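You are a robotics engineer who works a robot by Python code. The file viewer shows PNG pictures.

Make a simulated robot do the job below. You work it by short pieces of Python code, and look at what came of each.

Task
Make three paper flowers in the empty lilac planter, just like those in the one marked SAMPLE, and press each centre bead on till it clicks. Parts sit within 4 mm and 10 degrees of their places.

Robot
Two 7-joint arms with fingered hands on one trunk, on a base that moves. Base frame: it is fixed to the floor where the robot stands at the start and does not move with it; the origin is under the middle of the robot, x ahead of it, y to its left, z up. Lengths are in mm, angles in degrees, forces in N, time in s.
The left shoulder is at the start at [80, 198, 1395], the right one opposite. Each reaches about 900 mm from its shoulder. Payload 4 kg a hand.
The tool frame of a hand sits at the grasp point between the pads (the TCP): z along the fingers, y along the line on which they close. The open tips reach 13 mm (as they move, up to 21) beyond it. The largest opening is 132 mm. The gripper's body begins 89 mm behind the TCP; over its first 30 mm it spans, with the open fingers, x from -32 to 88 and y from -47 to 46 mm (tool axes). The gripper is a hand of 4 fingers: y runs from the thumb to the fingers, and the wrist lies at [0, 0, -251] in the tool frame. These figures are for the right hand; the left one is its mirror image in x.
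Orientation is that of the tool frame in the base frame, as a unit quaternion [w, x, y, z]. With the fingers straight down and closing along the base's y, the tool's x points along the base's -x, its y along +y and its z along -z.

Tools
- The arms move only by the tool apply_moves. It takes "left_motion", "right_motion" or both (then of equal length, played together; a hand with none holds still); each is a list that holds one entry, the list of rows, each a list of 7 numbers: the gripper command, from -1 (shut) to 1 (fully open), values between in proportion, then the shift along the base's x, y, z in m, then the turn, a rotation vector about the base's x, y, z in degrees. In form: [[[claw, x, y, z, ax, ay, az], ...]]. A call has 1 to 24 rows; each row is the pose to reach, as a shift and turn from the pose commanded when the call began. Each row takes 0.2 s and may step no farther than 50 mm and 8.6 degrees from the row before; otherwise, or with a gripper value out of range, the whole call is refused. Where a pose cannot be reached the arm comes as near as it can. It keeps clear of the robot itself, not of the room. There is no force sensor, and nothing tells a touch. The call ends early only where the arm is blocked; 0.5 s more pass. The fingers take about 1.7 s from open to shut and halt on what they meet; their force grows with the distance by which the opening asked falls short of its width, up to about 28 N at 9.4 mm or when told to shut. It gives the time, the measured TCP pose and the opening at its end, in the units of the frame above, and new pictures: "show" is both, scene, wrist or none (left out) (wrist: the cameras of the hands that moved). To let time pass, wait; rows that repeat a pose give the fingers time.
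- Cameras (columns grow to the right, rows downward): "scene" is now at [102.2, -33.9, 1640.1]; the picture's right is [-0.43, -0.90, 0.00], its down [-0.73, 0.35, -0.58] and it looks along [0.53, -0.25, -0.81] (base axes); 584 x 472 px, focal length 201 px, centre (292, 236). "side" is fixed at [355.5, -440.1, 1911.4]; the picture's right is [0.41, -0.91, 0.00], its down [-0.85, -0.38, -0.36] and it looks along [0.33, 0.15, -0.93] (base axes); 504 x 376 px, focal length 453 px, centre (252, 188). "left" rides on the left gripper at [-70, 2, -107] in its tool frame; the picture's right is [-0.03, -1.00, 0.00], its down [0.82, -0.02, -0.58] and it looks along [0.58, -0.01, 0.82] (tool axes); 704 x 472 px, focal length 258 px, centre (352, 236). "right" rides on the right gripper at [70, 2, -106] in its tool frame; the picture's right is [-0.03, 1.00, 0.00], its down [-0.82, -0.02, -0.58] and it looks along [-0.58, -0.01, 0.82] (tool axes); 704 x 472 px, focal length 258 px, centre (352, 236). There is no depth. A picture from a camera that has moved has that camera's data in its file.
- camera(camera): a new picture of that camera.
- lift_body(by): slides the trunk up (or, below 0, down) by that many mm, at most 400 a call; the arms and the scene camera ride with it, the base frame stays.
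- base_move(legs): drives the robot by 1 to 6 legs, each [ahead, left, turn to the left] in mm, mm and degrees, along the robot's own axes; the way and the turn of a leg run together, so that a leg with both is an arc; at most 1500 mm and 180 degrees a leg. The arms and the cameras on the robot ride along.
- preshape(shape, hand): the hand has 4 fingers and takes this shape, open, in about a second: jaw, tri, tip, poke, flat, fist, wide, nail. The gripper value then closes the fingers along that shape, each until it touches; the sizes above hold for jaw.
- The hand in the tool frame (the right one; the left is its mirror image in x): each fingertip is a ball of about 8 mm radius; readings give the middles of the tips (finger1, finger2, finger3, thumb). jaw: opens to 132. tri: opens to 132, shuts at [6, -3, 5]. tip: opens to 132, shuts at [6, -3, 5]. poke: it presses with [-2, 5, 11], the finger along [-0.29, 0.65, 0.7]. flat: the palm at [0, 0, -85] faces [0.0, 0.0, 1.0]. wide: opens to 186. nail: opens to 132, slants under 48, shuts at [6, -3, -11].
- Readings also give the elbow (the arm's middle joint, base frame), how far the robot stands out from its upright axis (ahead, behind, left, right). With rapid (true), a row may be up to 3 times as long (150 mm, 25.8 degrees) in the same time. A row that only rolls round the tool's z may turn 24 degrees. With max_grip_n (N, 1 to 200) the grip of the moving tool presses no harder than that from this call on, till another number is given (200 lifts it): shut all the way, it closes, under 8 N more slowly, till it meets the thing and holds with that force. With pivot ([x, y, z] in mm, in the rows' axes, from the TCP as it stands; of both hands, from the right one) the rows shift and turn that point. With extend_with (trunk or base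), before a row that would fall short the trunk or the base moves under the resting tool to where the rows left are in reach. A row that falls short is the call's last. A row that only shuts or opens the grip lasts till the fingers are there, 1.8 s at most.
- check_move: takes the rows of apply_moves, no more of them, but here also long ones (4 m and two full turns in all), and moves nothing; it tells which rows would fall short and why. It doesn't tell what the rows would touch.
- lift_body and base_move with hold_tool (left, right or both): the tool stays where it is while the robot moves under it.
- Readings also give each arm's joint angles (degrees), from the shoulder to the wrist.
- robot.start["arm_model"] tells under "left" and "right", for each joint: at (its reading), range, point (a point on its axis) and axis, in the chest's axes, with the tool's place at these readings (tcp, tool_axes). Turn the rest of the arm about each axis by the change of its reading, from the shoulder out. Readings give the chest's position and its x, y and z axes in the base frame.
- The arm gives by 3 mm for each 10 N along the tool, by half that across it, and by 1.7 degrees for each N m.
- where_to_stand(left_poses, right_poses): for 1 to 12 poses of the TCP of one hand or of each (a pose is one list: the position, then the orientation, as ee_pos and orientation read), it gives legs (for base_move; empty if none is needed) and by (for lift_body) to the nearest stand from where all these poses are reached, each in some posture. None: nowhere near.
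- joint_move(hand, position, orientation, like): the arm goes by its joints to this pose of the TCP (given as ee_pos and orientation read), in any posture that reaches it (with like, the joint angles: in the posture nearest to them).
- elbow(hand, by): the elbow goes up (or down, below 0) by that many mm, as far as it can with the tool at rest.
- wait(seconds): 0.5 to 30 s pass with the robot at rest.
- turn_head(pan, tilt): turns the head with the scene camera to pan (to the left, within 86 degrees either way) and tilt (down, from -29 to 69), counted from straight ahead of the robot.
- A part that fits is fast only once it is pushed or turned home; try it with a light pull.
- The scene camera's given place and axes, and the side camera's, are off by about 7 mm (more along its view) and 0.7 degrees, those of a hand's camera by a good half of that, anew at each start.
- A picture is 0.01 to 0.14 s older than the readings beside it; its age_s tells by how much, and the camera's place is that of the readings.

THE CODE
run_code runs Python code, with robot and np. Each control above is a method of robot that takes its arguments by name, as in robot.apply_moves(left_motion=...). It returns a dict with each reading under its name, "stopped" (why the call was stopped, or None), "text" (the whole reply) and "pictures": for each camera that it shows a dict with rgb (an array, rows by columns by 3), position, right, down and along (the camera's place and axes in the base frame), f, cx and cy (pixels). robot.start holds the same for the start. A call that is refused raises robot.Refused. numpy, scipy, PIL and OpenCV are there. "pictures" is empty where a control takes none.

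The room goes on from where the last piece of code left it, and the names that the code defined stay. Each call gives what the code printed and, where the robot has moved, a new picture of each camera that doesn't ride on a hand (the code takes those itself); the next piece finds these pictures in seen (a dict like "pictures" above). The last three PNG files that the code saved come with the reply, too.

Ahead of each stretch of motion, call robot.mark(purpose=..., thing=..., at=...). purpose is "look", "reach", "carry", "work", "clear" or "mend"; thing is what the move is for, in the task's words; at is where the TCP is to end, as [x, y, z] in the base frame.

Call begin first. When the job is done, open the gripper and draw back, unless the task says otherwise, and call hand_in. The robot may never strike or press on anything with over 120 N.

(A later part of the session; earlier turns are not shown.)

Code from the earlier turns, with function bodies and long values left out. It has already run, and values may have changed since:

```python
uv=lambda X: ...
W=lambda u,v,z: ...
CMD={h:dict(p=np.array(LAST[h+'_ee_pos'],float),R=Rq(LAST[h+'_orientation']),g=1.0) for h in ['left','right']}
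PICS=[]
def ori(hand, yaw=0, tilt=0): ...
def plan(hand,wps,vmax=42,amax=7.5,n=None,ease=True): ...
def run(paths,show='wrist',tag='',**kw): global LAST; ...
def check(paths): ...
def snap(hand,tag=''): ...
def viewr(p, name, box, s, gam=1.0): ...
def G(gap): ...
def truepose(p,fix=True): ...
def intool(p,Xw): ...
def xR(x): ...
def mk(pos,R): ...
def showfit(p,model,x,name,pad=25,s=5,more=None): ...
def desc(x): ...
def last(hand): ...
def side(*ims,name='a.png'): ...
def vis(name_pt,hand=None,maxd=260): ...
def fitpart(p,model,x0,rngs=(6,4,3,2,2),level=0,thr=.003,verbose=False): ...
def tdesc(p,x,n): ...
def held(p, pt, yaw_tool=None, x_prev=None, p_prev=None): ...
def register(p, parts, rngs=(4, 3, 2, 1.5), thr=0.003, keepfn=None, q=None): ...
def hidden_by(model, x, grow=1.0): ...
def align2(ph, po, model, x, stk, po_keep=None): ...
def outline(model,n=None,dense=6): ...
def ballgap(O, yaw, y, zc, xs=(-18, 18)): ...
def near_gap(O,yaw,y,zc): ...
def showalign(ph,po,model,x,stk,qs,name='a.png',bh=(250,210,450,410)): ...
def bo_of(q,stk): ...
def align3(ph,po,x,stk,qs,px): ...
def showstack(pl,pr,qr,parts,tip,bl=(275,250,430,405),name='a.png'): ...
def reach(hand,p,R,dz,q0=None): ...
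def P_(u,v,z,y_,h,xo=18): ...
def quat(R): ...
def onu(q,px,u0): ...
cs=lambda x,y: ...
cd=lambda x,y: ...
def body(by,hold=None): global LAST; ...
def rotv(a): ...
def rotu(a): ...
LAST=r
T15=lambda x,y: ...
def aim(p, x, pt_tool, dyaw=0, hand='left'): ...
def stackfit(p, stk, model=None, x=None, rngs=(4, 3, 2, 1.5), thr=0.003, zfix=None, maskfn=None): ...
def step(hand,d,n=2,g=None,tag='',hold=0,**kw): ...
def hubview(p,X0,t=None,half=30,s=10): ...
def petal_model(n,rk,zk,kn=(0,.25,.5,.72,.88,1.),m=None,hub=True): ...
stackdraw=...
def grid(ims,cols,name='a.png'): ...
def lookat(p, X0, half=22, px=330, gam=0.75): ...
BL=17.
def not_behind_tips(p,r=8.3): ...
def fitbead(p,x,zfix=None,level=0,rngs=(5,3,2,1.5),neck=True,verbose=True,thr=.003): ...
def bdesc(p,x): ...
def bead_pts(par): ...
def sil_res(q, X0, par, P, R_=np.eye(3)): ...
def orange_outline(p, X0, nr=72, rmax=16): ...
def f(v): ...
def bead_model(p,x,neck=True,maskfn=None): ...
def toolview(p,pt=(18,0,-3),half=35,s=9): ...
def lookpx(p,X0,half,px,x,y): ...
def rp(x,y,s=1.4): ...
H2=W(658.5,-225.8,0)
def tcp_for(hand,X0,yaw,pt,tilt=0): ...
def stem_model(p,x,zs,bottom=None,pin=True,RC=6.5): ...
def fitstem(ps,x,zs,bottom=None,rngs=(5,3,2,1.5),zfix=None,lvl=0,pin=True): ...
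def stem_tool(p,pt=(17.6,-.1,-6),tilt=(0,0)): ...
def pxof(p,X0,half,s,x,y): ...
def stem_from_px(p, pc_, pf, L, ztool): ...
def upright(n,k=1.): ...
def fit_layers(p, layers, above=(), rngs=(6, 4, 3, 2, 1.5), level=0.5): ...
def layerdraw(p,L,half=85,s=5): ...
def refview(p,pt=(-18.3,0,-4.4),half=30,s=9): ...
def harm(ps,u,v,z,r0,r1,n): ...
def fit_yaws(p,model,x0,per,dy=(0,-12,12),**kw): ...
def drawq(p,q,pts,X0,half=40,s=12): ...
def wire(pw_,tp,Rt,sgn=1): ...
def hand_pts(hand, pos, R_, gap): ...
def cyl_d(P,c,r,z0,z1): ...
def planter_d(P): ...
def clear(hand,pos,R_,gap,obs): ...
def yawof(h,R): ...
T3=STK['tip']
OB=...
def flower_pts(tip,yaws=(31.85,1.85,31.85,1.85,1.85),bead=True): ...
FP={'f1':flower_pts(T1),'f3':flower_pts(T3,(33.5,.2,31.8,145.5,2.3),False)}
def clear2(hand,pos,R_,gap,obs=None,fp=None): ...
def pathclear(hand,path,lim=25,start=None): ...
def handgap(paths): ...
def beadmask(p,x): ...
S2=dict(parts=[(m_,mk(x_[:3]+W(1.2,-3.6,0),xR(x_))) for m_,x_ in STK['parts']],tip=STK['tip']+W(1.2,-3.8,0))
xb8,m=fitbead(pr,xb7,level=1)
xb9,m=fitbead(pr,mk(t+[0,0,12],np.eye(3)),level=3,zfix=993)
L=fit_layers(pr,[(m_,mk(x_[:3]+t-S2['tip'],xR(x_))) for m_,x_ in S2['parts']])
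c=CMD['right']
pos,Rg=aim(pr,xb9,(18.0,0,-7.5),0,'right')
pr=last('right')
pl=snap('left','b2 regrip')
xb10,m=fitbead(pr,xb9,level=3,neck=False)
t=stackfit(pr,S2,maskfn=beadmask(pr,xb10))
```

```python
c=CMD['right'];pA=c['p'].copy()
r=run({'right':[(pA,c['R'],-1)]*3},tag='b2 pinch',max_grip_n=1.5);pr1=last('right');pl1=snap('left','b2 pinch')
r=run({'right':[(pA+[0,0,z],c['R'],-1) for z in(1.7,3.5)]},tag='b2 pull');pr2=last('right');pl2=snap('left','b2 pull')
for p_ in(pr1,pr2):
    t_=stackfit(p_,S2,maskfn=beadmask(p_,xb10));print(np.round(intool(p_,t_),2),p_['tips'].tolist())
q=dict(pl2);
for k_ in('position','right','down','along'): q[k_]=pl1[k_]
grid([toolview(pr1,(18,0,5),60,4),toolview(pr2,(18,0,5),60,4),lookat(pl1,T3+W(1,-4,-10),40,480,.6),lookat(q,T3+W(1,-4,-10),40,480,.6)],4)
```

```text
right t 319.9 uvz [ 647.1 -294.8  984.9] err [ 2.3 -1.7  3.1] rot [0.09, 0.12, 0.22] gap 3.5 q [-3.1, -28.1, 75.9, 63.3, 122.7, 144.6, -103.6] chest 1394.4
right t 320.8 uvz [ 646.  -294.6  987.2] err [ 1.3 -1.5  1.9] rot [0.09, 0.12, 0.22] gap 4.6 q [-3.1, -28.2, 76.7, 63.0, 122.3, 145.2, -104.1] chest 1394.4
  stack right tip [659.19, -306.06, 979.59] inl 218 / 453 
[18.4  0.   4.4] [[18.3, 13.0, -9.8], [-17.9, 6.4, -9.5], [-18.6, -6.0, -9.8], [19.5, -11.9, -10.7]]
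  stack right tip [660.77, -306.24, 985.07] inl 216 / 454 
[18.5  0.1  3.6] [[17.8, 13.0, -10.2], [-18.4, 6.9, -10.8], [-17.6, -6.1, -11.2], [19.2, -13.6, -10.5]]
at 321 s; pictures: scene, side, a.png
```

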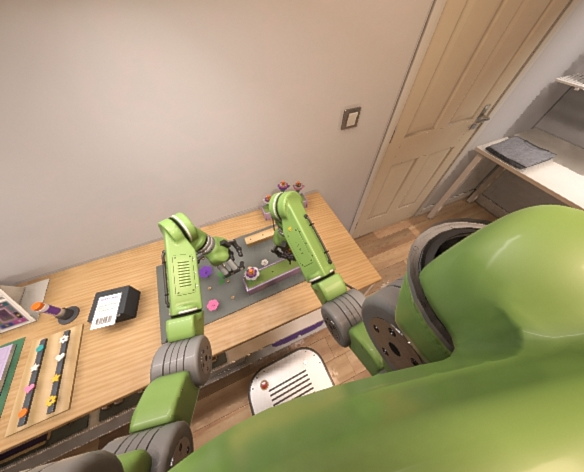

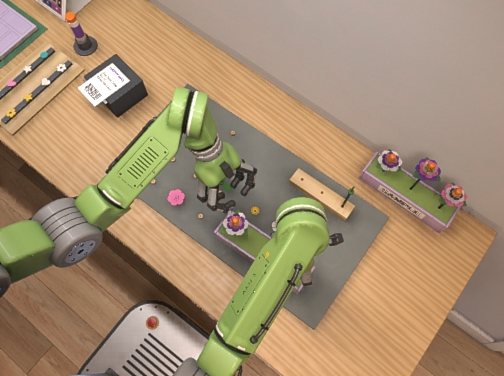

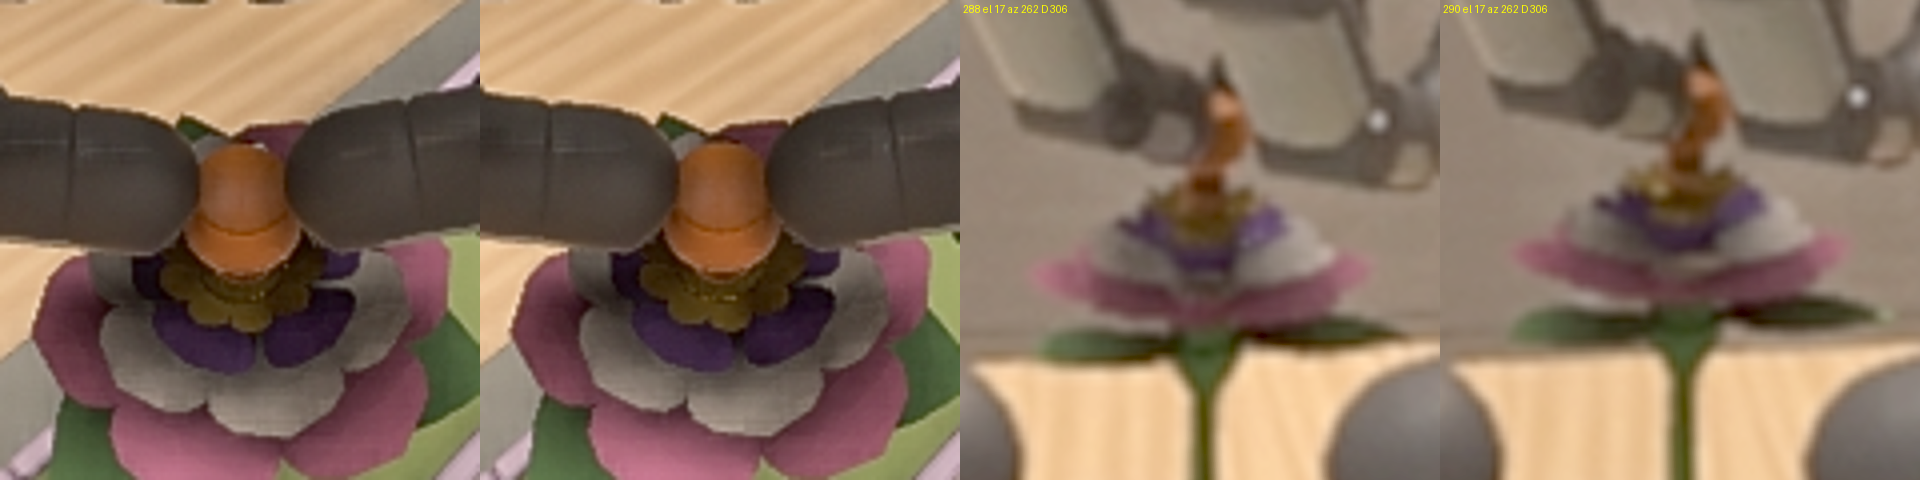

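```python
c=CMD['right'];pB=pA+W(.8,0,-1.0)
r=run({'right':[(pA+W(.4,0,1.5),c['R'],-1),(pB,c['R'],-1),(pB,c['R'],-1)]},show=None)
robot.mark(purpose='clear',thing='medium flower',at=(pB+[0,0,35]).tolist())
r=run({'right':[(pB,c['R'],G(14)),(pB,c['R'],G(23)),(pB+[0,0,8],c['R'],G(23)),(pB+[0,0,22],c['R'],G(23)),(pB+[0,0,36],c['R'],G(23))]},tag='f3 done',max_grip_n=200)
pr=last('right');pl=snap('left','f3 done')
xb11,m=fitbead(pr,xb9,level=3,zfix=993);print(desc(xb11))
t=stackfit(pr,S2,maskfn=beadmask(pr,xb11))
L=fit_layers(pr,[(m_,mk(x_[:3]+t-S2['tip'],xR(x_))) for m_,x_ in S2['parts']])
side(layerdraw(pr,L,65,5),lookat(pl,W(661.4,-306.3,935),75,650,.6),lookat(PICS[284],W(661.4,-306.3,935),75,650,.6))
```

```text
right t 321.5 uvz [ 647.  -294.6  984.2] err [ 1.4 -1.5  3.4] rot [0.09, 0.12, 0.22] gap 4.9 q [-3.1, -27.9, 75.7, 63.2, 122.9, 144.5, -103.6] chest 1394.4
right t 324.2 uvz [ 647.3 -294.5 1020.7] err [ 1.8 -1.4  3.9] rot [0.09, 0.12, 0.22] gap 21.5 q [-3.2, -29.9, 84.8, 59.1, 117.5, 151.0, -108.9] chest 1394.4
fit n [75] med 0.16 hub [ 662. -307.  993.] lean u,v [0.0, 0.0] yaw 13.0
hub [ 662. -307.  993.] lean u,v [0.0, 0.0] yaw 13.0
  stack right tip [661.68, -306.66, 980.5] inl 391 / 471 
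   100 hub [ 661.3 -306.4  975. ] lean u,v [3.0, -6.4] yaw 2.1
   105 hub [ 661.9 -305.9  970.3] lean u,v [-0.1, 0.7] yaw 145.9
   132 hub [ 661.5 -305.8  965.9] lean u,v [0.1, -0.2] yaw 31.8
   124 hub [ 662.  -306.4  961.2] lean u,v [-0.7, 0.2] yaw 0.0
   44 hub [ 662.4 -306.7  959.1] lean u,v [-0.2, 0.3] yaw 33.9
at 324 s; pictures: scene, side, a.png
```

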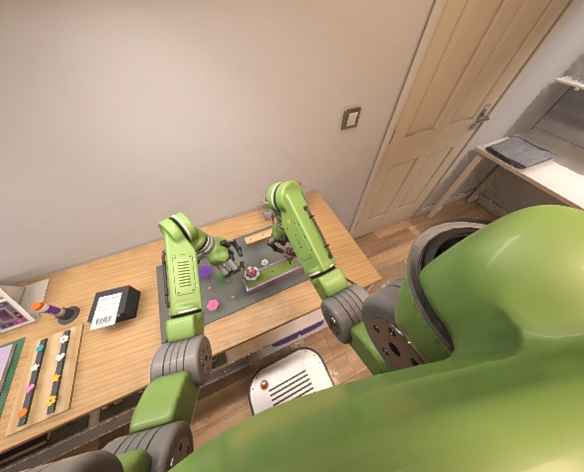

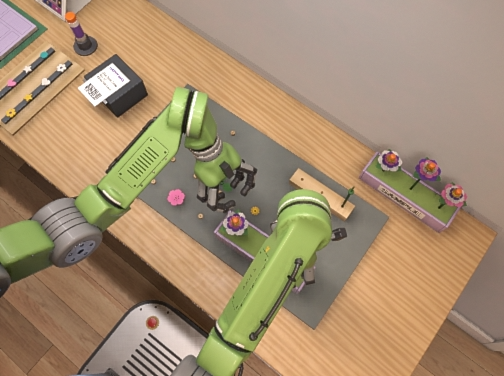

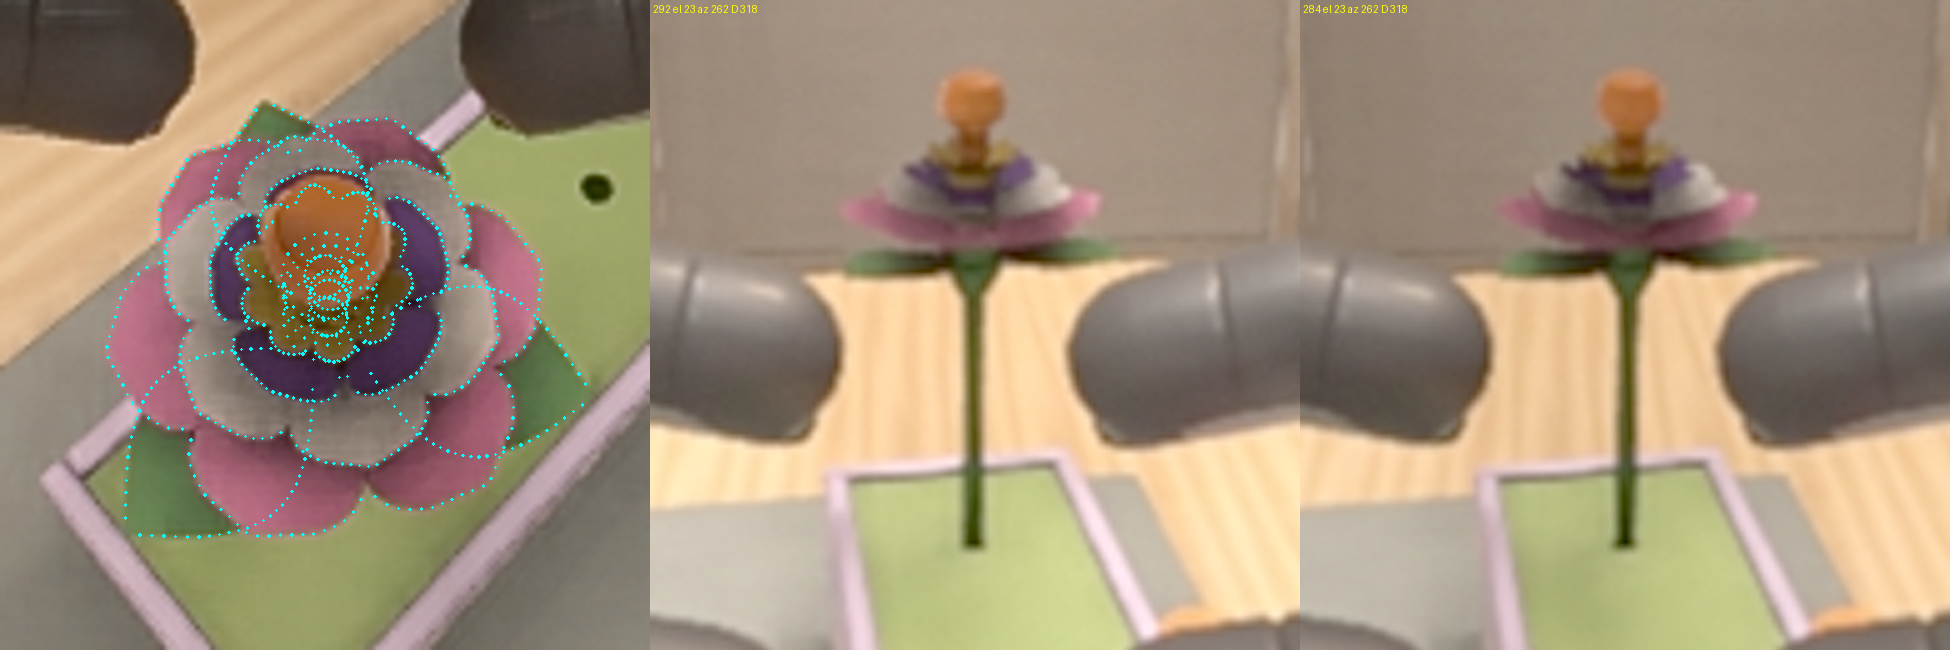

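```python
T3=t.copy();T3[2]=979.6;FP['f3']=flower_pts(T3,(33.9,0,31.8,145.9,2.1),True);OB.pop('f3');OB.pop('f3top');OB.pop('f1')
for p in PICS[168:188]: print(p['i'],p['hand'],p['tag'],uv(p['tp']),uv(p['tp']-p['cp']),round(yawof(p['hand'],p['tR']),1),round(np.degrees(np.arccos(-p['tR'][2,2])),1),p['tips'][[0,3]].tolist())
grid([toolview(PICS[i],(18,0,5),55,3.5) for i in(168,172,173,174,175,176,177,178,180,183)],5)
for yaw in(90,110,125,140,150,160,180):
    pos,Rg=tcp_for('right',W(867,-314,961),yaw,(18,0,-6));a=reach('right',pos,Rg,0);b_=reach('right',pos+[0,0,70],Rg,0)
    pos,Rg=tcp_for('right',H2*[1,1,0]+[0,0,1030],yaw,(18,0,-6));print(yaw,a[0],b_[0],reach('right',pos,Rg,0),reach('right',pos-[0,0,55],Rg,0)[0],clear2('right',pos-[0,0,55],Rg,24,{}))
```

```text
168 right M hover [ 850.6 -184.8  944.4] [-0.7 -0.8  1.3] 139.8 0.4 [[18.2, 18.8, -10.8], [17.9, -18.9, -10.3]]
169 left  [657.9  27.3 934.3] [-2.1  2.3  2.3] 267.7 18.3 [[-17.7, 23.3, -10.6], [-17.9, -24.0, -11.4]]
170 left  [657.9  27.3 934.3] [-2.1  2.3  2.3] 267.7 18.3 [[-17.7, 23.3, -10.6], [-17.9, -24.0, -11.4]]
171 left  [657.9  27.3 934.3] [-2.1  2.3  2.3] 267.7 18.3 [[-17.7, 23.3, -10.6], [-17.9, -24.0, -11.4]]
172 right M down [ 854.4 -182.4  928.3] [ 1.6 -0.   2.7] 139.8 0.2 [[18.1, 14.7, -11.5], [18.3, -14.7, -11.7]]
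173 right M close [ 853.  -182.1  928.1] [1.4 1.  3.1] 139.8 0.2 [[18.4, 8.0, -12.1], [19.7, -11.4, -10.7]]
174 right M down2 [ 852.1 -181.8  923.7] [1.8 0.4 1.7] 139.8 0.3 [[18.1, 15.5, -10.7], [19.2, -16.2, -10.6]]
175 right M close2 [ 850.9 -181.7  924.8] [ 1.4 -0.2  2.5] 139.8 0.2 [[17.7, 12.0, -11.0], [18.3, -12.6, -11.8]]
176 right M lift [ 850.6 -181.8  945.2] [ 1.1 -0.2  2.9] 139.8 0.3 [[17.7, 12.0, -11.0], [18.8, -12.1, -11.1]]
177 right M lift2 [ 850.6 -181.5  951. ] [1.1 0.1 2.7] 139.8 0.3 [[17.7, 12.0, -11.0], [18.8, -12.1, -11.1]]
178 right M beside [ 653.7 -288.4  984.5] [ 1.4 -1.6  3.6] 139.8 0.3 [[17.4, 10.8, -11.5], [18.8, -12.1, -11.1]]
179 left  [658.4  27.1 934.1] [-1.6  2.1  2.1] 267.8 18.1 [[-17.7, 23.3, -10.6], [-17.9, -24.0, -11.4]]
180 right M over [ 647.3 -292.9  979.7] [ 1.5 -0.9  3.2] 140.3 4.6 [[17.8, 7.7, -12.6], [17.5, -9.0, -10.6]]
181 left  [658.   27.  934.3] [-2.   2.   2.3] 267.8 18.1 [[-17.7, 23.3, -10.6], [-17.9, -24.0, -11.4]]
182 right M over2 [ 642.7 -295.1  981.1] [ 0.3 -1.7  3.1] 140.3 4.6 [[17.8, 7.7, -12.6], [18.9, -9.1, -10.9]]
183 right M enter [ 644.4 -295.8  973.2] [ 2.  -1.9  4.2] 140.2 4.6 [[17.8, 7.0, -12.8], [18.9, -9.1, -10.9]]
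184 right M home [ 648.2 -294.3  948.7] [ 3.1 -2.   7.2] 140.2 4.6 [[17.8, 7.0, -12.8], [17.6, -8.4, -12.2]]
185 left  [658.4  27.4 934.9] [-1.6  2.4  2.9] 267.8 18.1 [[-17.7, 23.3, -10.6], [-17.9, -24.0, -11.4]]
186 right M released [ 647.8 -292.6  985.8] [ 2.6 -0.3  2.8] 140.2 4.7 [[18.1, 20.2, -11.4], [18.9, -20.3, -10.9]]
187 left  [658.4  27.9 933.7] [-1.6  2.9  1.7] 267.8 18.1 [[-17.7, 23.3, -10.6], [-17.9, -24.0, -11.4]]
90 0.0 0.0 (0.0, [-16.0, -16.0, 70.0, 64.0, 106.0, 164.0, -58.0]) 0.0 {'planter': 89.0, 'f1': 36.8, 'f3': 49.2}
110 0.0 0.0 (0.0, [-16.0, -20.0, 74.0, 63.0, 109.0, 160.0, -75.0]) 0.0 {'planter': 89.0, 'f1': 30.6, 'f3': 43.1}
125 0.0 0.0 (0.0, [-15.0, -22.0, 78.0, 60.0, 112.0, 157.0, -87.0]) 0.0 {'planter': 89.0, 'f1': 26.0, 'f3': 35.5}
140 0.0 0.0 (0.0, [-15.0, -25.0, 82.0, 58.0, 115.0, 153.0, -99.0]) 0.0 {'planter': 89.0, 'f1': 22.0, 'f3': 26.3}
150 0.0 0.0 (0.0, [-15.0, -27.0, 84.0, 57.0, 117.0, 151.0, -108.0]) 0.0 {'planter': 89.0, 'f1': 22.7, 'f3': 21.0}
160 0.0 0.0 (0.0, [-15.0, -28.0, 86.0, 56.0, 119.0, 150.0, -116.0]) 0.0 {'planter': 89.0, 'f1': 26.4, 'f3': 17.2}
180 0.0 0.0 (0.0, [-14.0, -31.0, 90.0, 53.0, 121.0, 146.0, -135.0]) 0.0 {'planter': 89.0, 'f1': 29.9, 'f3': 13.2}
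at 324 s; pictures: a.png
```

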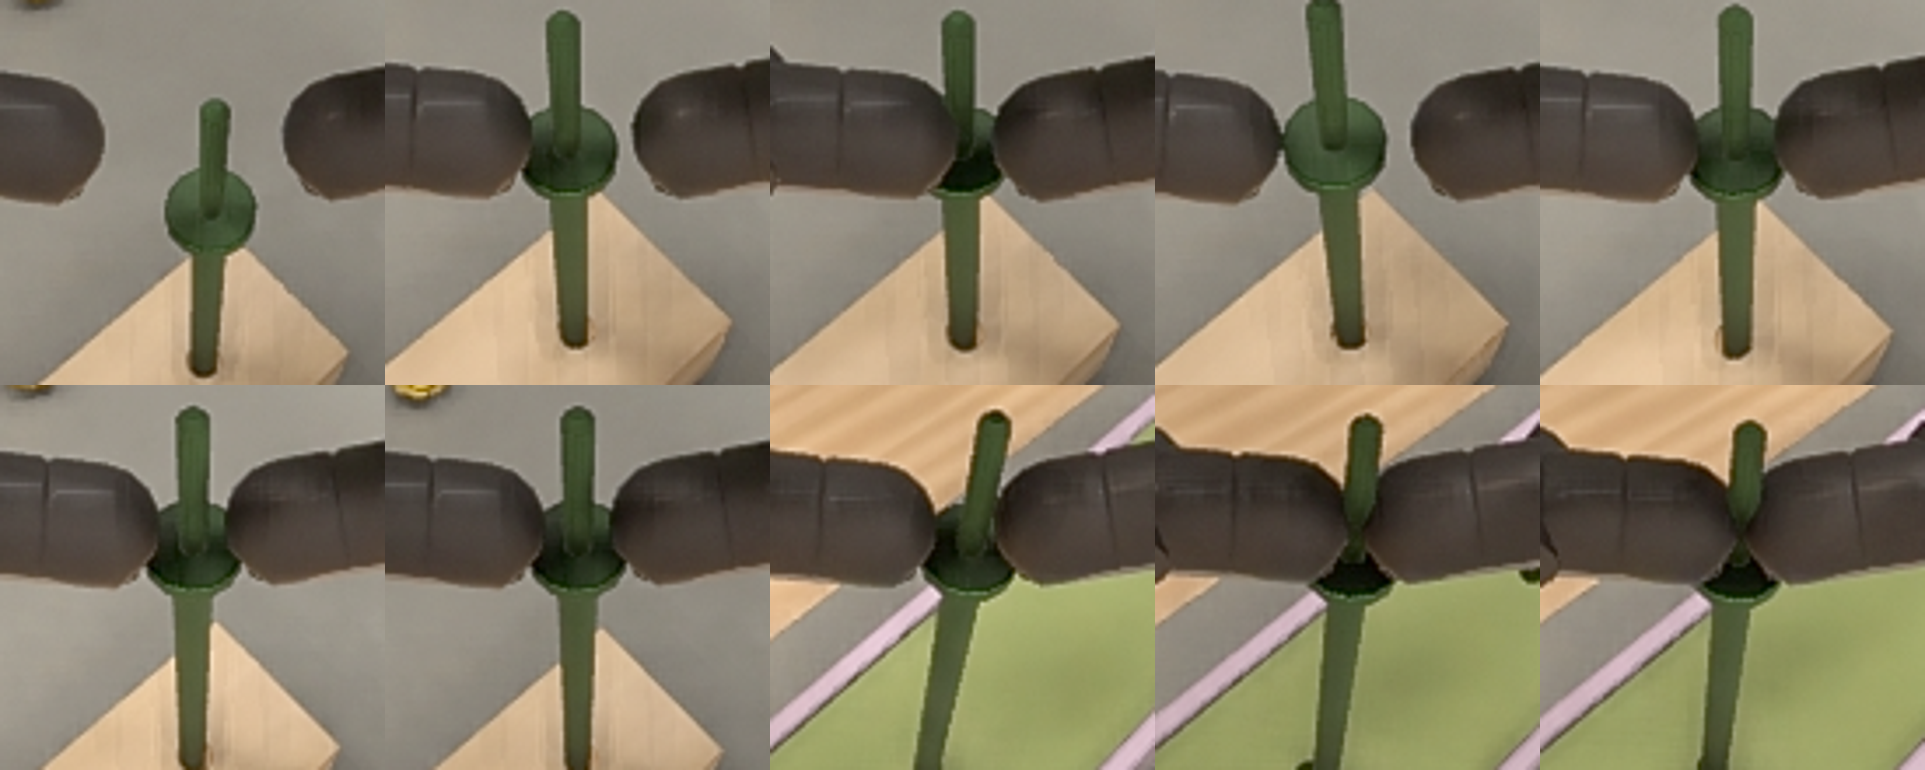

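```python
for p in PICS[:60]:
    if p['hand']=='right': print(p['i'],p['tag'],uv(p['tp']),round(yawof(p['hand'],p['tR']),1),round(np.degrees(np.arccos(-p['tR'][2,2])),1),p['tips'][[0,3]].tolist())
```

```text
0 start [ 542.6 -425.2  985.3] 0.4 0.3 [[18.0, 73.9, 4.9], [18.0, -74.0, 4.7]]
2 sample [ 881.7 -434.5  992.5] 347.9 42.0 [[18.0, 73.9, 4.9], [18.0, -74.0, 4.7]]
3 sample_tip [ 882.2 -434.7  992.4] 348.0 42.1 [[18.0, 73.9, 4.9], [18.0, -74.0, 4.7]]
4 hover1 [ 850.4 -271.1 1051.4] 90.1 0.1 [[17.8, 28.1, 3.8], [18.1, -27.9, 4.7]]
6 pre_short [ 867.9 -235.2  915.6] 90.1 0.0 [[18.3, 20.9, 5.0], [17.8, -20.5, 4.8]]
7 grip_short [ 866.4 -234.8  915.6] 90.1 0.1 [[17.4, 9.8, 5.4], [18.1, -6.4, 4.7]]
8 over_h1 [ 655.6 -127.5  976.8] 90.1 0.1 [[18.3, 8.5, 5.1], [18.5, -4.6, 4.6]]
10 over_h1b [ 655.6 -127.5  976.8] 90.1 0.1 [[18.3, 8.5, 5.1], [18.5, -4.6, 4.6]]
11 over_h1c [ 661.8 -132.2  971.9] 89.7 7.9 [[18.3, 8.5, 5.1], [18.5, -4.6, 4.6]]
13 over_h1d [ 659.4 -132.1  967.8] 89.9 7.9 [[18.3, 8.5, 5.1], [18.5, -4.6, 4.6]]
15 in_h1 [ 659.4 -131.3  957.1] 89.9 7.8 [[18.3, 8.5, 5.1], [18.5, -4.6, 4.6]]
17 home_h1 [ 660.7 -132.2  939.5] 89.7 7.5 [[18.3, 3.4, 3.4], [18.2, -3.0, 3.9]]
19 open_h1 [ 659.3 -131.5  941.4] 89.7 7.7 [[18.1, 22.1, 4.7], [18.1, -21.3, 4.7]]
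21 pre_l3 [ 691. -315.  950.] 97.0 14.2 [[17.5, 42.9, 5.7], [18.2, -42.2, 5.7]]
26 up_l3 [ 690.8 -313.4  951.4] 97.0 14.2 [[17.5, 42.9, 5.7], [18.2, -42.2, 5.7]]
28 slip [ 690.8 -313.4  951.4] 97.0 14.2 [[17.5, 42.9, 5.7], [18.2, -42.2, 5.7]]
31 letdown [ 690.9 -313.6  951.3] 97.0 14.2 [[17.5, 42.9, 5.7], [18.2, -42.2, 5.7]]
33 pre_l3b [ 690.7 -313.5  951.4] 97.0 14.1 [[17.5, 42.9, 5.7], [18.2, -42.2, 5.7]]
36 nail30 [ 690.7 -313.6  951.3] 97.0 14.2 [[18.0, 22.3, -10.6], [18.2, -23.4, -11.2]]
42 at_l2 [ 690.8 -313.2  951.4] 97.0 14.1 [[17.3, 22.8, -11.3], [18.2, -23.4, -11.2]]
49 up_l2 [ 690.7 -313.3  951.5] 97.0 14.1 [[17.3, 22.8, -11.3], [18.2, -23.4, -11.2]]
51 pre_y3 [ 805.4 -381.   845.7] 65.0 0.1 [[18.0, 23.8, -11.5], [18.4, -24.6, -11.3]]
52 at_y3 [ 810.7 -381.4  827.2] 47.1 0.1 [[18.0, 22.4, -10.5], [17.9, -22.1, -10.4]]
53 grip_y3 [ 807.5 -383.2  827.2] 47.3 0.2 [[17.9, 14.8, -10.8], [17.5, -17.4, -11.6]]
54 grip_y3 [ 807.5 -383.2  827.2] 47.3 0.2 [[17.9, 14.8, -10.8], [17.5, -17.4, -11.6]]
55 up_y3 [ 809.9 -384.1  835. ] 47.3 0.2 [[18.5, 13.9, -11.1], [17.7, -15.9, -11.0]]
at 324 s; pictures: none, as the robot has not moved
```

```python
for i in(182,183):
    p=PICS[i];x_,m_=fitstem(p,stem_tool(p,(17.6,-.1,-1),(0,3)),np.arange(-85,-15,4.),lvl=0)
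ST=W(867,-314,961);pos,Rg=tcp_for('right',ST,140,(18,0,0));posS,RgS=pos,Rg
OB.pop('stem',None)
pR=plan('right',[(W(740,-298,1030),Rg,G(22)),(pos+W(-25,3,52),Rg),(pos+[0,0,16],Rg,G(22))],vmax=40)
pathclear('right',pR);print([uv(a[0]).tolist() for a in pR])
pL=plan('left',[(W(722,-75,975),ori('left',248,20)),(W(738,-35,915),ori('left',235,15),G(20))],vmax=30)
pathclear('left',pL);handgap({'left':pL,'right':pR});r=check({'left':pL,'right':pR})
```

```text
stem hub [  115.    461.5 -1101. ] lean u,v [55.0, 32.6] yaw -12.1 | tool [-866.29, -78.64, 2105.95] tilt [16.4, -72.0] med 0.1
stem hub [ -268.5  1023.6 -2549.3] lean u,v [39.3, 50.7] yaw -39.2 | tool [-1533.16, -149.2, 3550.74] tilt [-0.4, -86.1] med 0.13
right {}
[[668.1227320180825, -294.5867080317051, 1022.7685171004924], [705.623117478313, -296.62794857466787, 1028.4953393911167], [743.032330532105, -298.0909013499404, 1029.9756772297883], [783.1210336088416, -298.4467566243697, 1025.9893253396444], [819.8109831471116, -298.93806398630966, 1016.5105857006107], [844.8946854414489, -301.1039309502577, 994.2715977772725], [853.2112000238584, -302.4298230256423, 977.0000000000001]]
left {}
hand gap [114, 123, 131, 147, 168, 178, 178]
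7 rows: every row is in reach
left fingertips at the last pose, as now bent (base frame): [[715.0, -172.0, 923.0], [689.0, -195.0, 933.0], [712.0, -222.0, 933.0], [738.0, -199.0, 923.0]]
right fingertips at the last pose, as now bent (base frame): [[759.0, -514.0, 990.0], [738.0, -485.0, 990.0], [769.0, -462.0, 990.0], [792.0, -491.0, 991.0]]
at 324 s; pictures: scene, side
```

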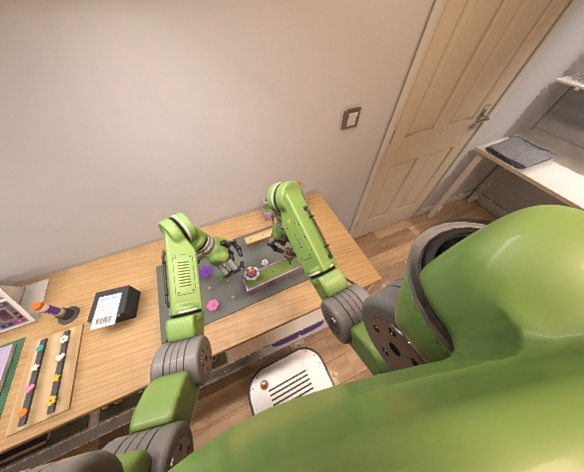

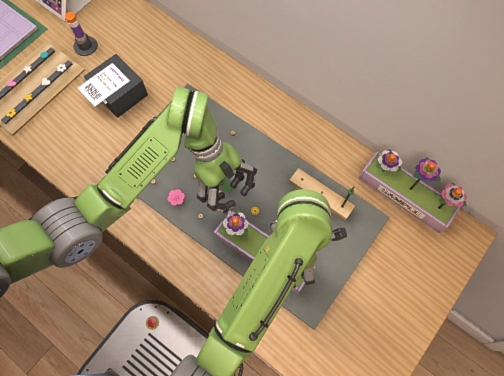

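```python
pR=plan('right',[(W(740,-298,1030),Rg,G(24)),(pos+W(-30,2,60),Rg),(pos+W(-5,0,42),Rg),(pos+[0,0,16],Rg,G(24))],vmax=40)
print([np.round(uv(a[0])).tolist() for a in pR])
robot.mark(purpose='reach',thing='tall stem',at=posS.tolist())
r=run({'left':pL,'right':pR},tag='T hover')
pr=last('right');pl=last('left')
xs,m=fitstem(pr,mk(ST,np.eye(3)),np.arange(-95,-15,4.),zfix=961,lvl=.05,rngs=(8,5,3,2,1.5))
side(showfit(pr,m,xs,None,30,4),viewr(pl,None,(0,0,704,472),1.6,.7))
```

```text
[[669.0, -295.0, 1022.0], [707.0, -297.0, 1028.0], [746.0, -298.0, 1030.0], [786.0, -299.0, 1027.0], [824.0, -300.0, 1021.0], [851.0, -302.0, 996.0], [853.0, -302.0, 977.0]]
left t 326.1 uvz [737.3 -33.3 917.9] err [-0.7  1.7  2.9] rot [-0.34, -0.24, -0.21] gap 19.5 q [-6.9, 14.6, 34.5, 49.9, 144.4, 133.6, -75.3] chest 1394.1
right t 326.1 uvz [ 854.1 -304.6  981.6] err [ 0.9 -2.1  4.6] rot [0.26, 0.26, -0.13] gap 21.5 q [-0.8, 35.8, 31.4, 31.2, 138.0, 122.1, -90.7] chest 1394.1
stem hub [ 866.8 -314.3  961. ] lean u,v [9.0, -7.9] yaw 13.0 | tool [15.18, -1.2, 20.83] tilt [11.7, 0.4] med 0.34
at 326 s; pictures: scene, side, a.png
```

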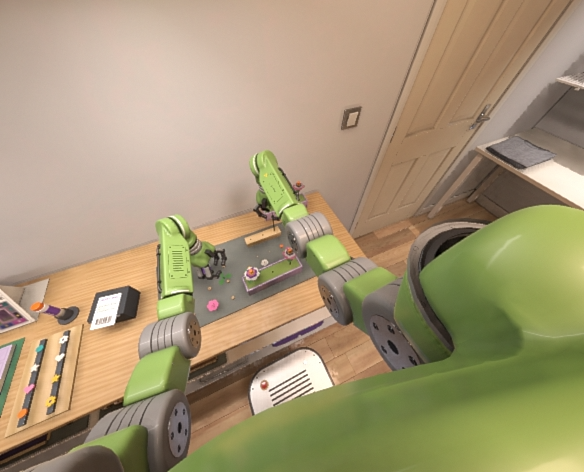

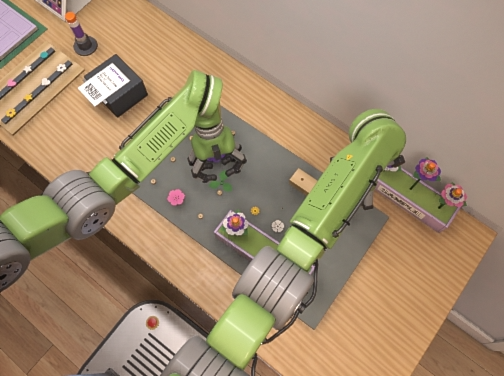

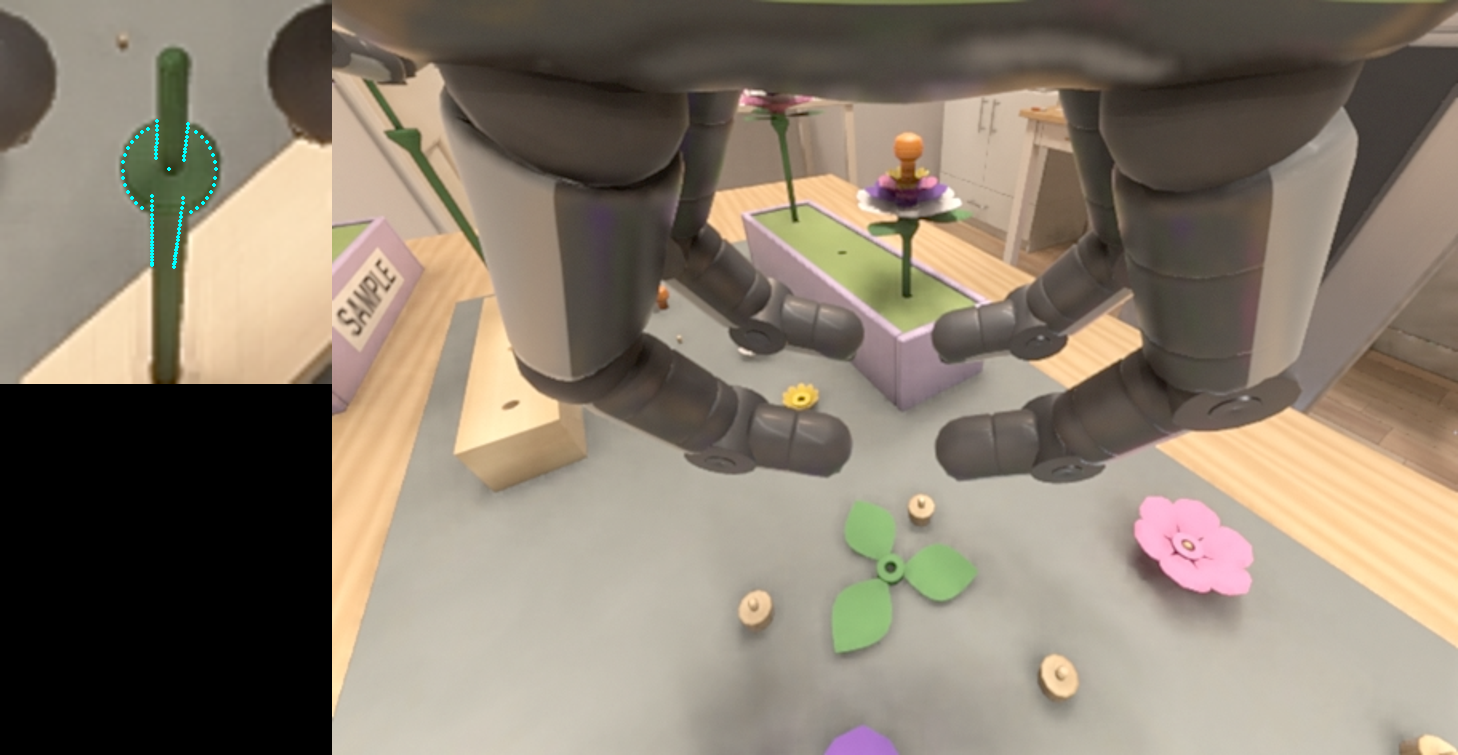

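```python
xs,m=fitstem([pr,pl],mk(ST,np.eye(3)),np.arange(-95,-15,4.),zfix=961,lvl=1,rngs=(6,4,3,2,1.5))
side(hubview(pr,ST,None,70,6),lookat(pl,ST-[0,0,10],50,840))
```

```text
stem hub [ 868.1 -315.3  961. ] lean u,v [-0.3, 0.1] yaw 13.0 | tool [16.83, -1.32, 20.85] tilt [-0.6, 0.2] med 0.28
at 326 s; pictures: a.png
```

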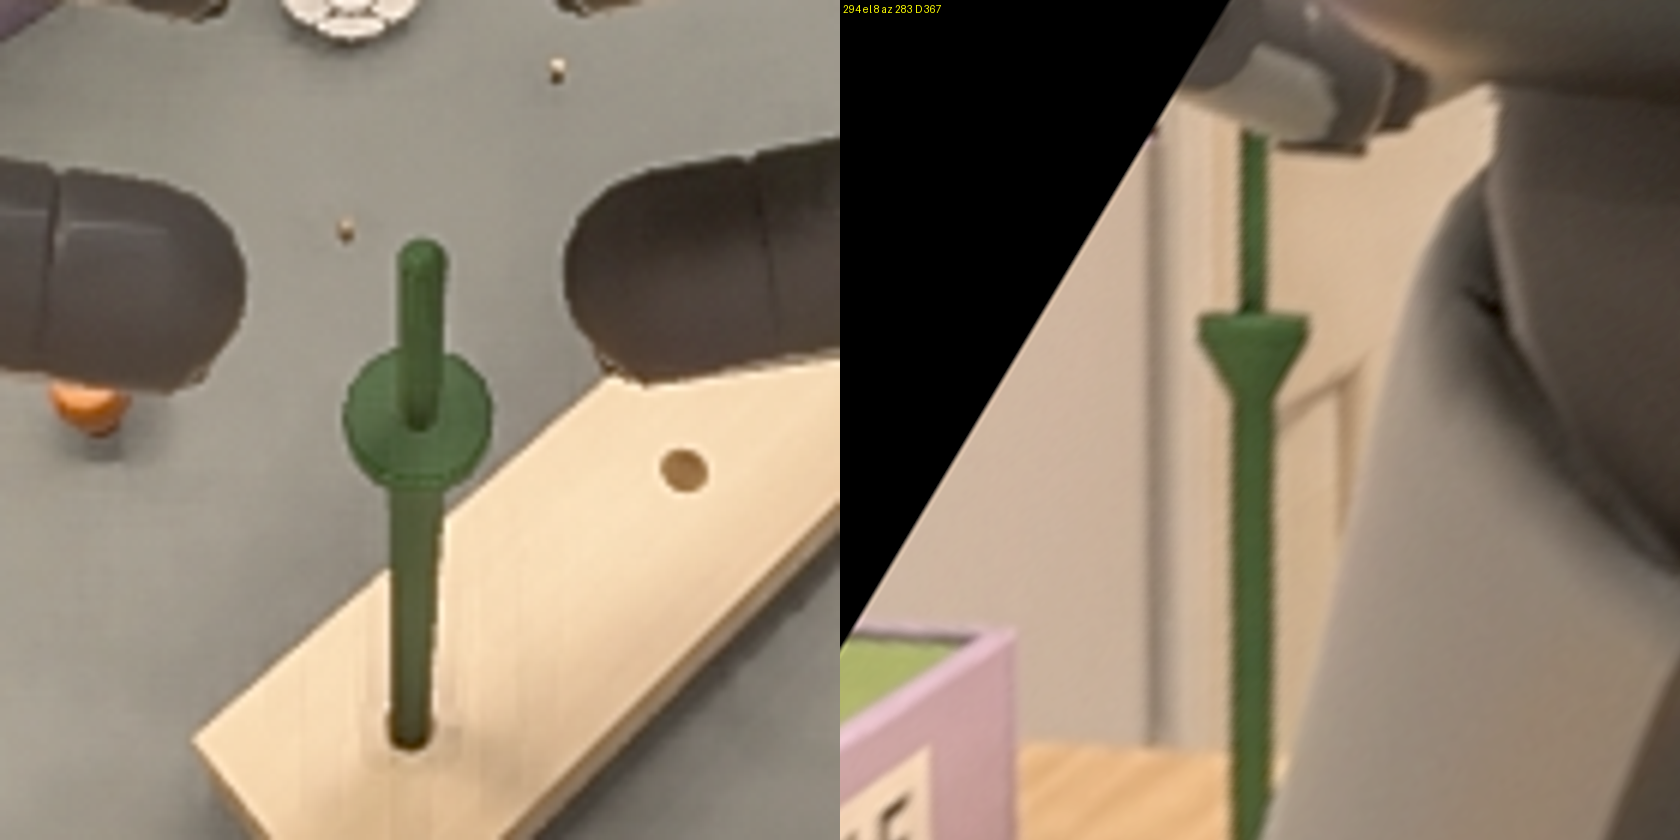

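```python
xs,m=fitstem(pr,mk(xs[:3]+[0,0,1.3],np.eye(3)),np.arange(-95,-15,4.),zfix=962.3,lvl=1,rngs=(3,2,1.5))
pos,Rg=aim(pr,xs,(18,-.2,0.0),0,'right');print(uv(pos-CMD['right']['p']))
r=run({'right':plan('right',[(pos+[0,0,9],Rg,G(16)),(pos,Rg,G(9))],n=3,ease=False)},tag='T down')
pr=last('right');pl=snap('left','T down')
xs,m=fitstem(pr,xs,np.arange(-95,-15,4.),zfix=962.3,lvl=1,rngs=(3,2,1.5))
side(toolview(pr,(18,0,0),55,6),toolview(PICS[182],(18,0,0),55,6),lookat(pl,ST+[0,0,5],30,660))
```

```text
stem hub [ 866.3 -313.7  962.3] lean u,v [-0.1, -0.2] yaw 13.0 | tool [14.37, -1.37, 19.53] tilt [-0.2, 0.2] med 0.34
[ -2.1   3.3 -19.5]
right t 327.6 uvz [ 853.5 -301.2  961.2] err [ 2.4 -2.1  3.7] rot [0.26, 0.0, -0.13] gap 7.9 q [-1.2, 35.6, 28.8, 32.0, 140.1, 118.6, -88.3] chest 1394.1
stem hub [ 866.1 -313.9  962.3] lean u,v [-0.9, -1.2] yaw 13.0 | tool [19.24, 2.32, 0.86] tilt [-0.1, 1.5] med 0.48
at 328 s; pictures: scene, side, a.png
```

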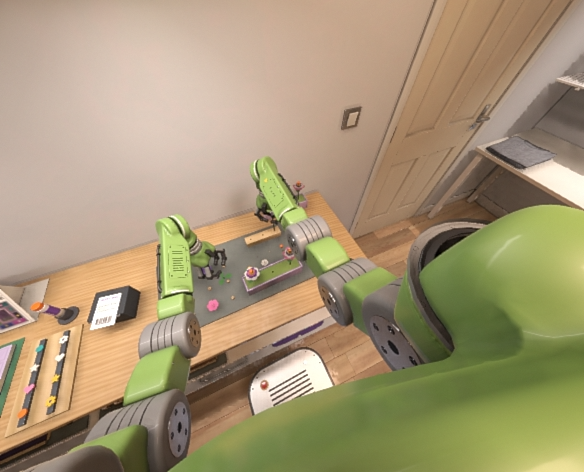

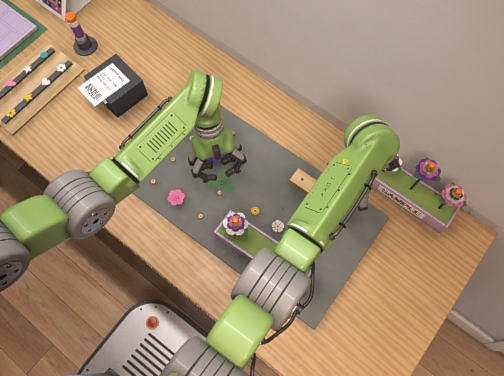

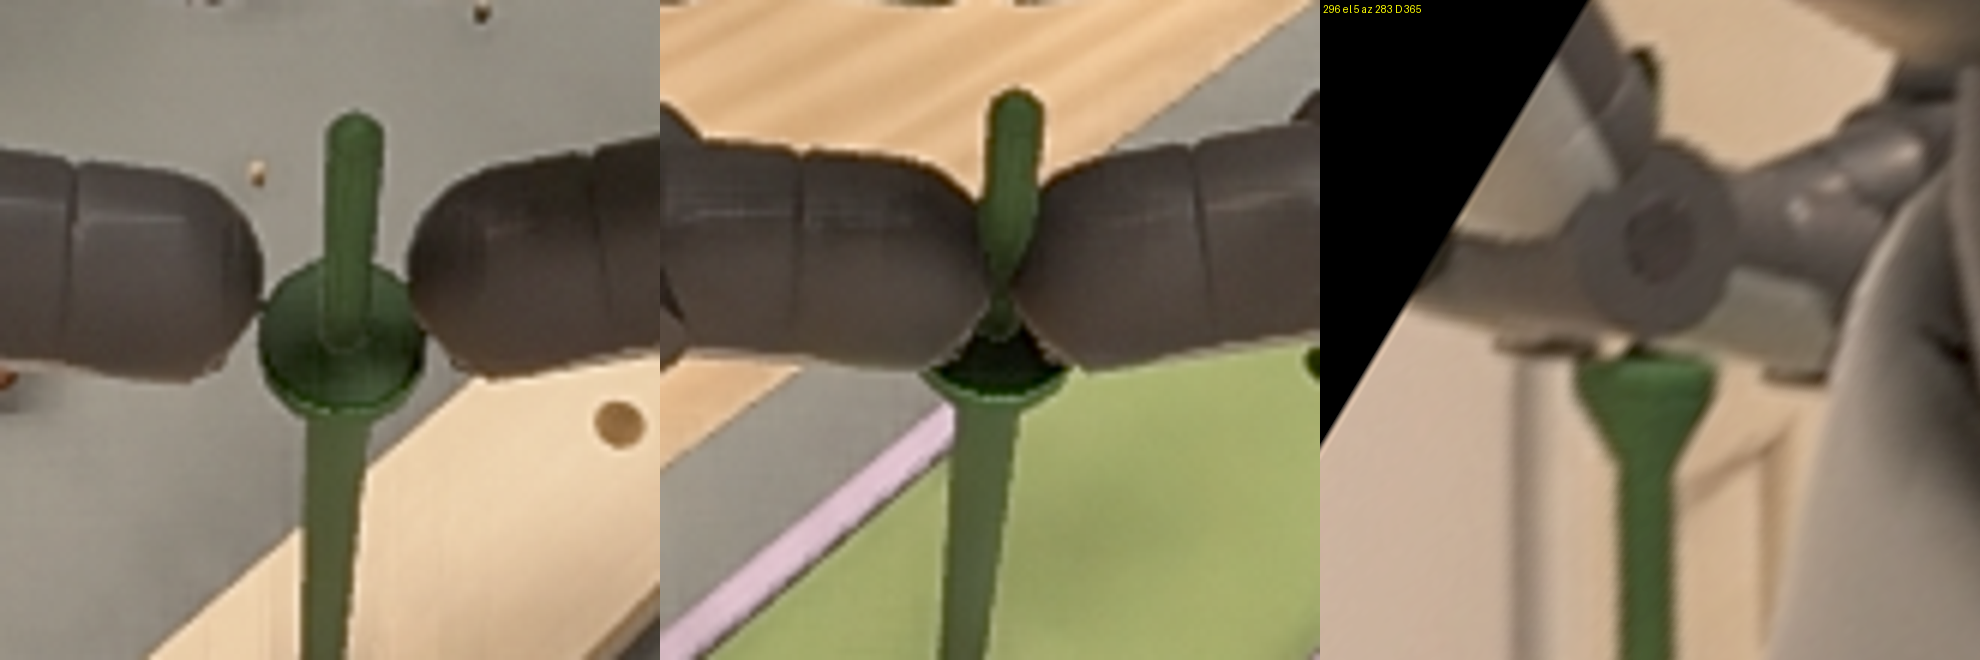

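```python
c=CMD['right'];tp,Rt=truepose(pr);d=Rt@np.array([.9,-.7,0]);d[2]=0
r=run({'right':[(c['p']+d,c['R'],c['g'])]+[(c['p']+d,c['R'],-1)]*3},tag='T close',max_grip_n=2.5)
pr=last('right');pl=snap('left','T close');print(pr['tips'].tolist())
side(toolview(pr,(18,0,0),55,6),toolview(PICS[182],(18,0,0),55,6),lookat(pl,ST+[0,0,5],30,660))
```

```text
right t 329.2 uvz [ 854.2 -301.5  961.9] err [ 2.  -2.3  4.4] rot [0.26, 0.0, -0.13] gap 0.2 q [-1.2, 35.8, 28.5, 31.9, 140.2, 118.5, -88.2] chest 1393.9
[[17.3, 9.9, -11.0], [-17.9, 7.3, -11.0], [-17.8, -7.4, -10.0], [19.2, -7.4, -10.8]]
at 330 s; pictures: scene, side, a.png
```

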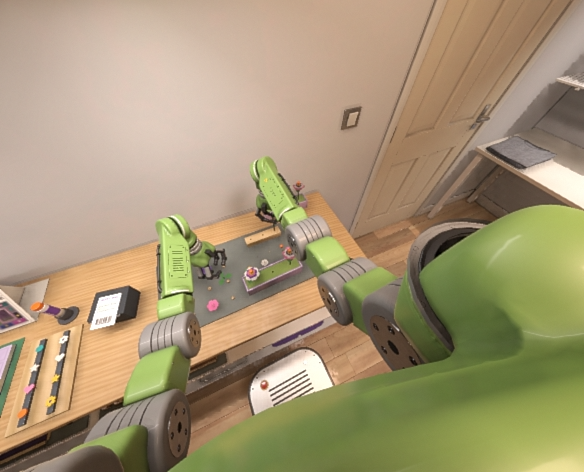

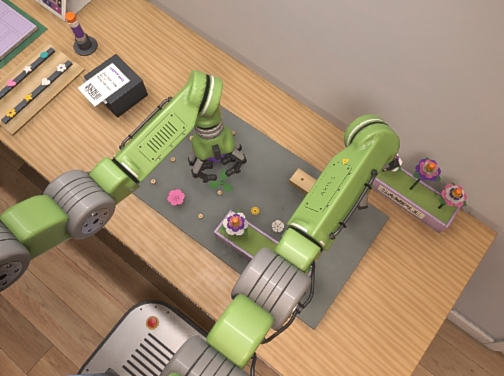

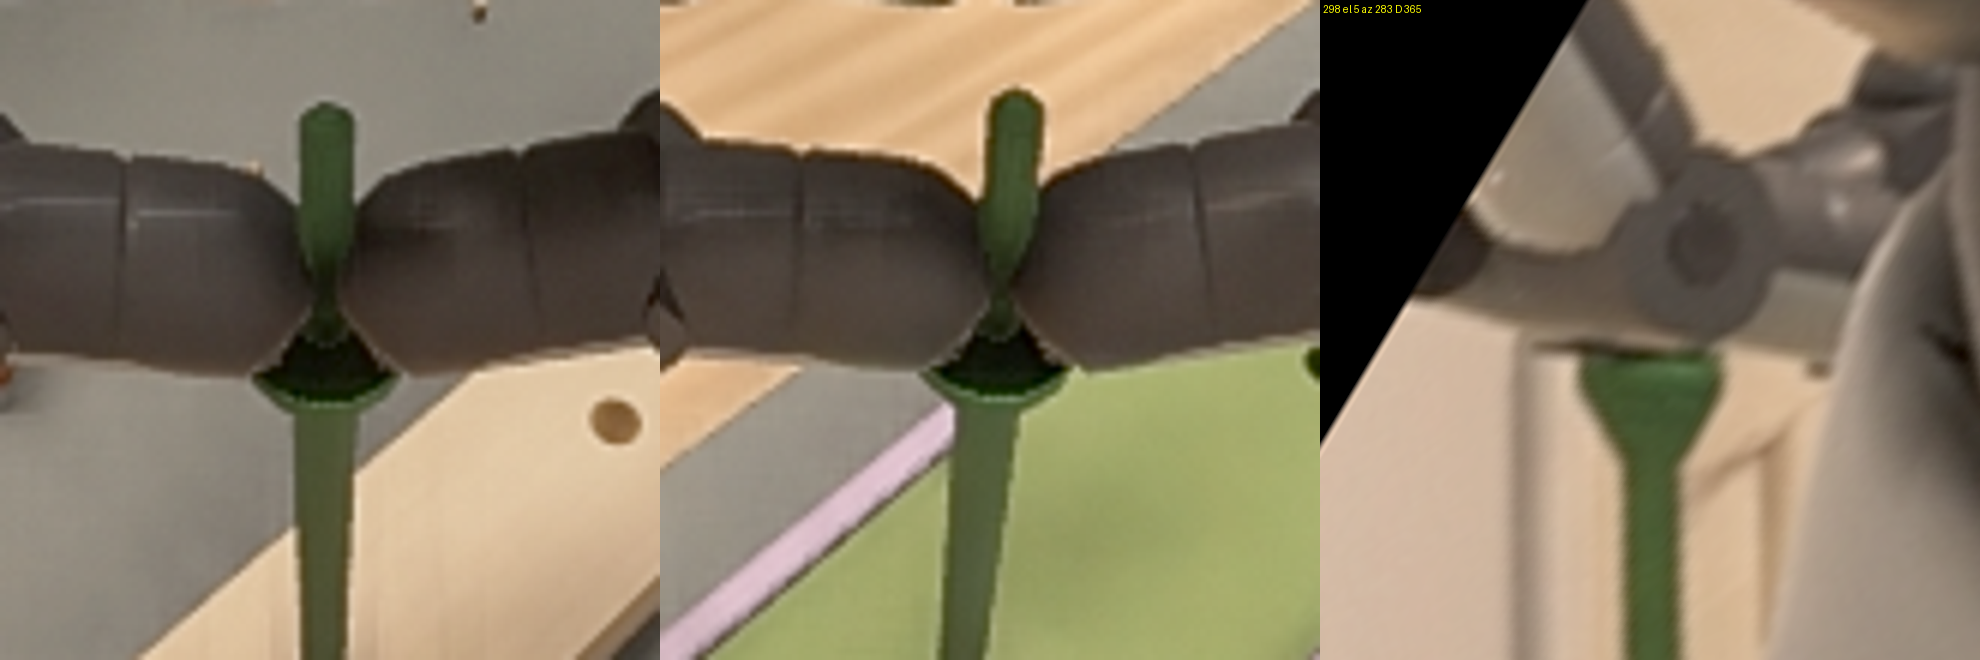

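```python
c=CMD['right'];robot.mark(purpose='carry',thing='tall stem',at=(H2*[1,1,0]+[0,0,980]).tolist())
r=run({'right':[(c['p']+[0,0,z],c['R'],-1) for z in(6,15,24)]},tag='T lift')
pr=last('right');pl=snap('left','T lift');print(pr['tips'].tolist())
side(toolview(pr,(18,0,30),85,4),toolview(PICS[-4],(18,0,30),85,4),lookat(pl,ST+[0,0,-10],50,660))
```

```text
right t 331.3 uvz [ 854.8 -300.   984.3] err [ 2.6 -0.8  2.8] rot [0.26, 0.0, -0.13] gap 0.1 q [-1.3, 35.3, 32.1, 31.7, 137.7, 122.8, -90.7] chest 1393.9
[[17.3, 9.9, -11.0], [-17.9, 7.3, -11.0], [-17.8, -7.4, -10.0], [19.0, -7.2, -11.2]]
at 331 s; pictures: scene, side
```

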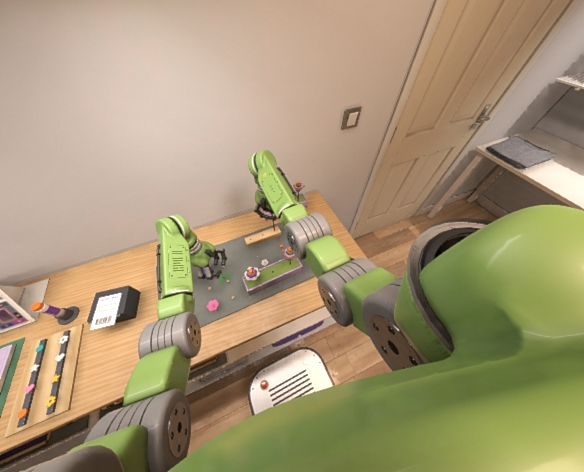

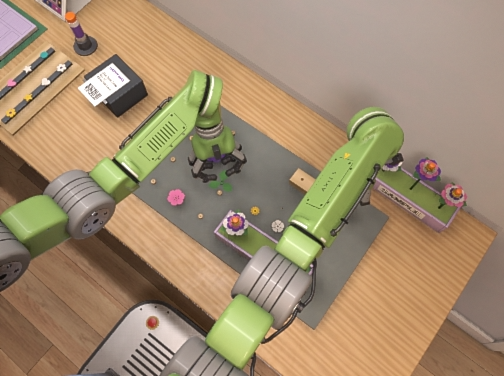

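```python
side(toolview(pr,(18,0,30),80,4),toolview(PICS[-4],(18,0,30),80,4),lookat(pl,ST+[0,0,-10],50,640))
```

```text
at 331 s; pictures: a.png
```

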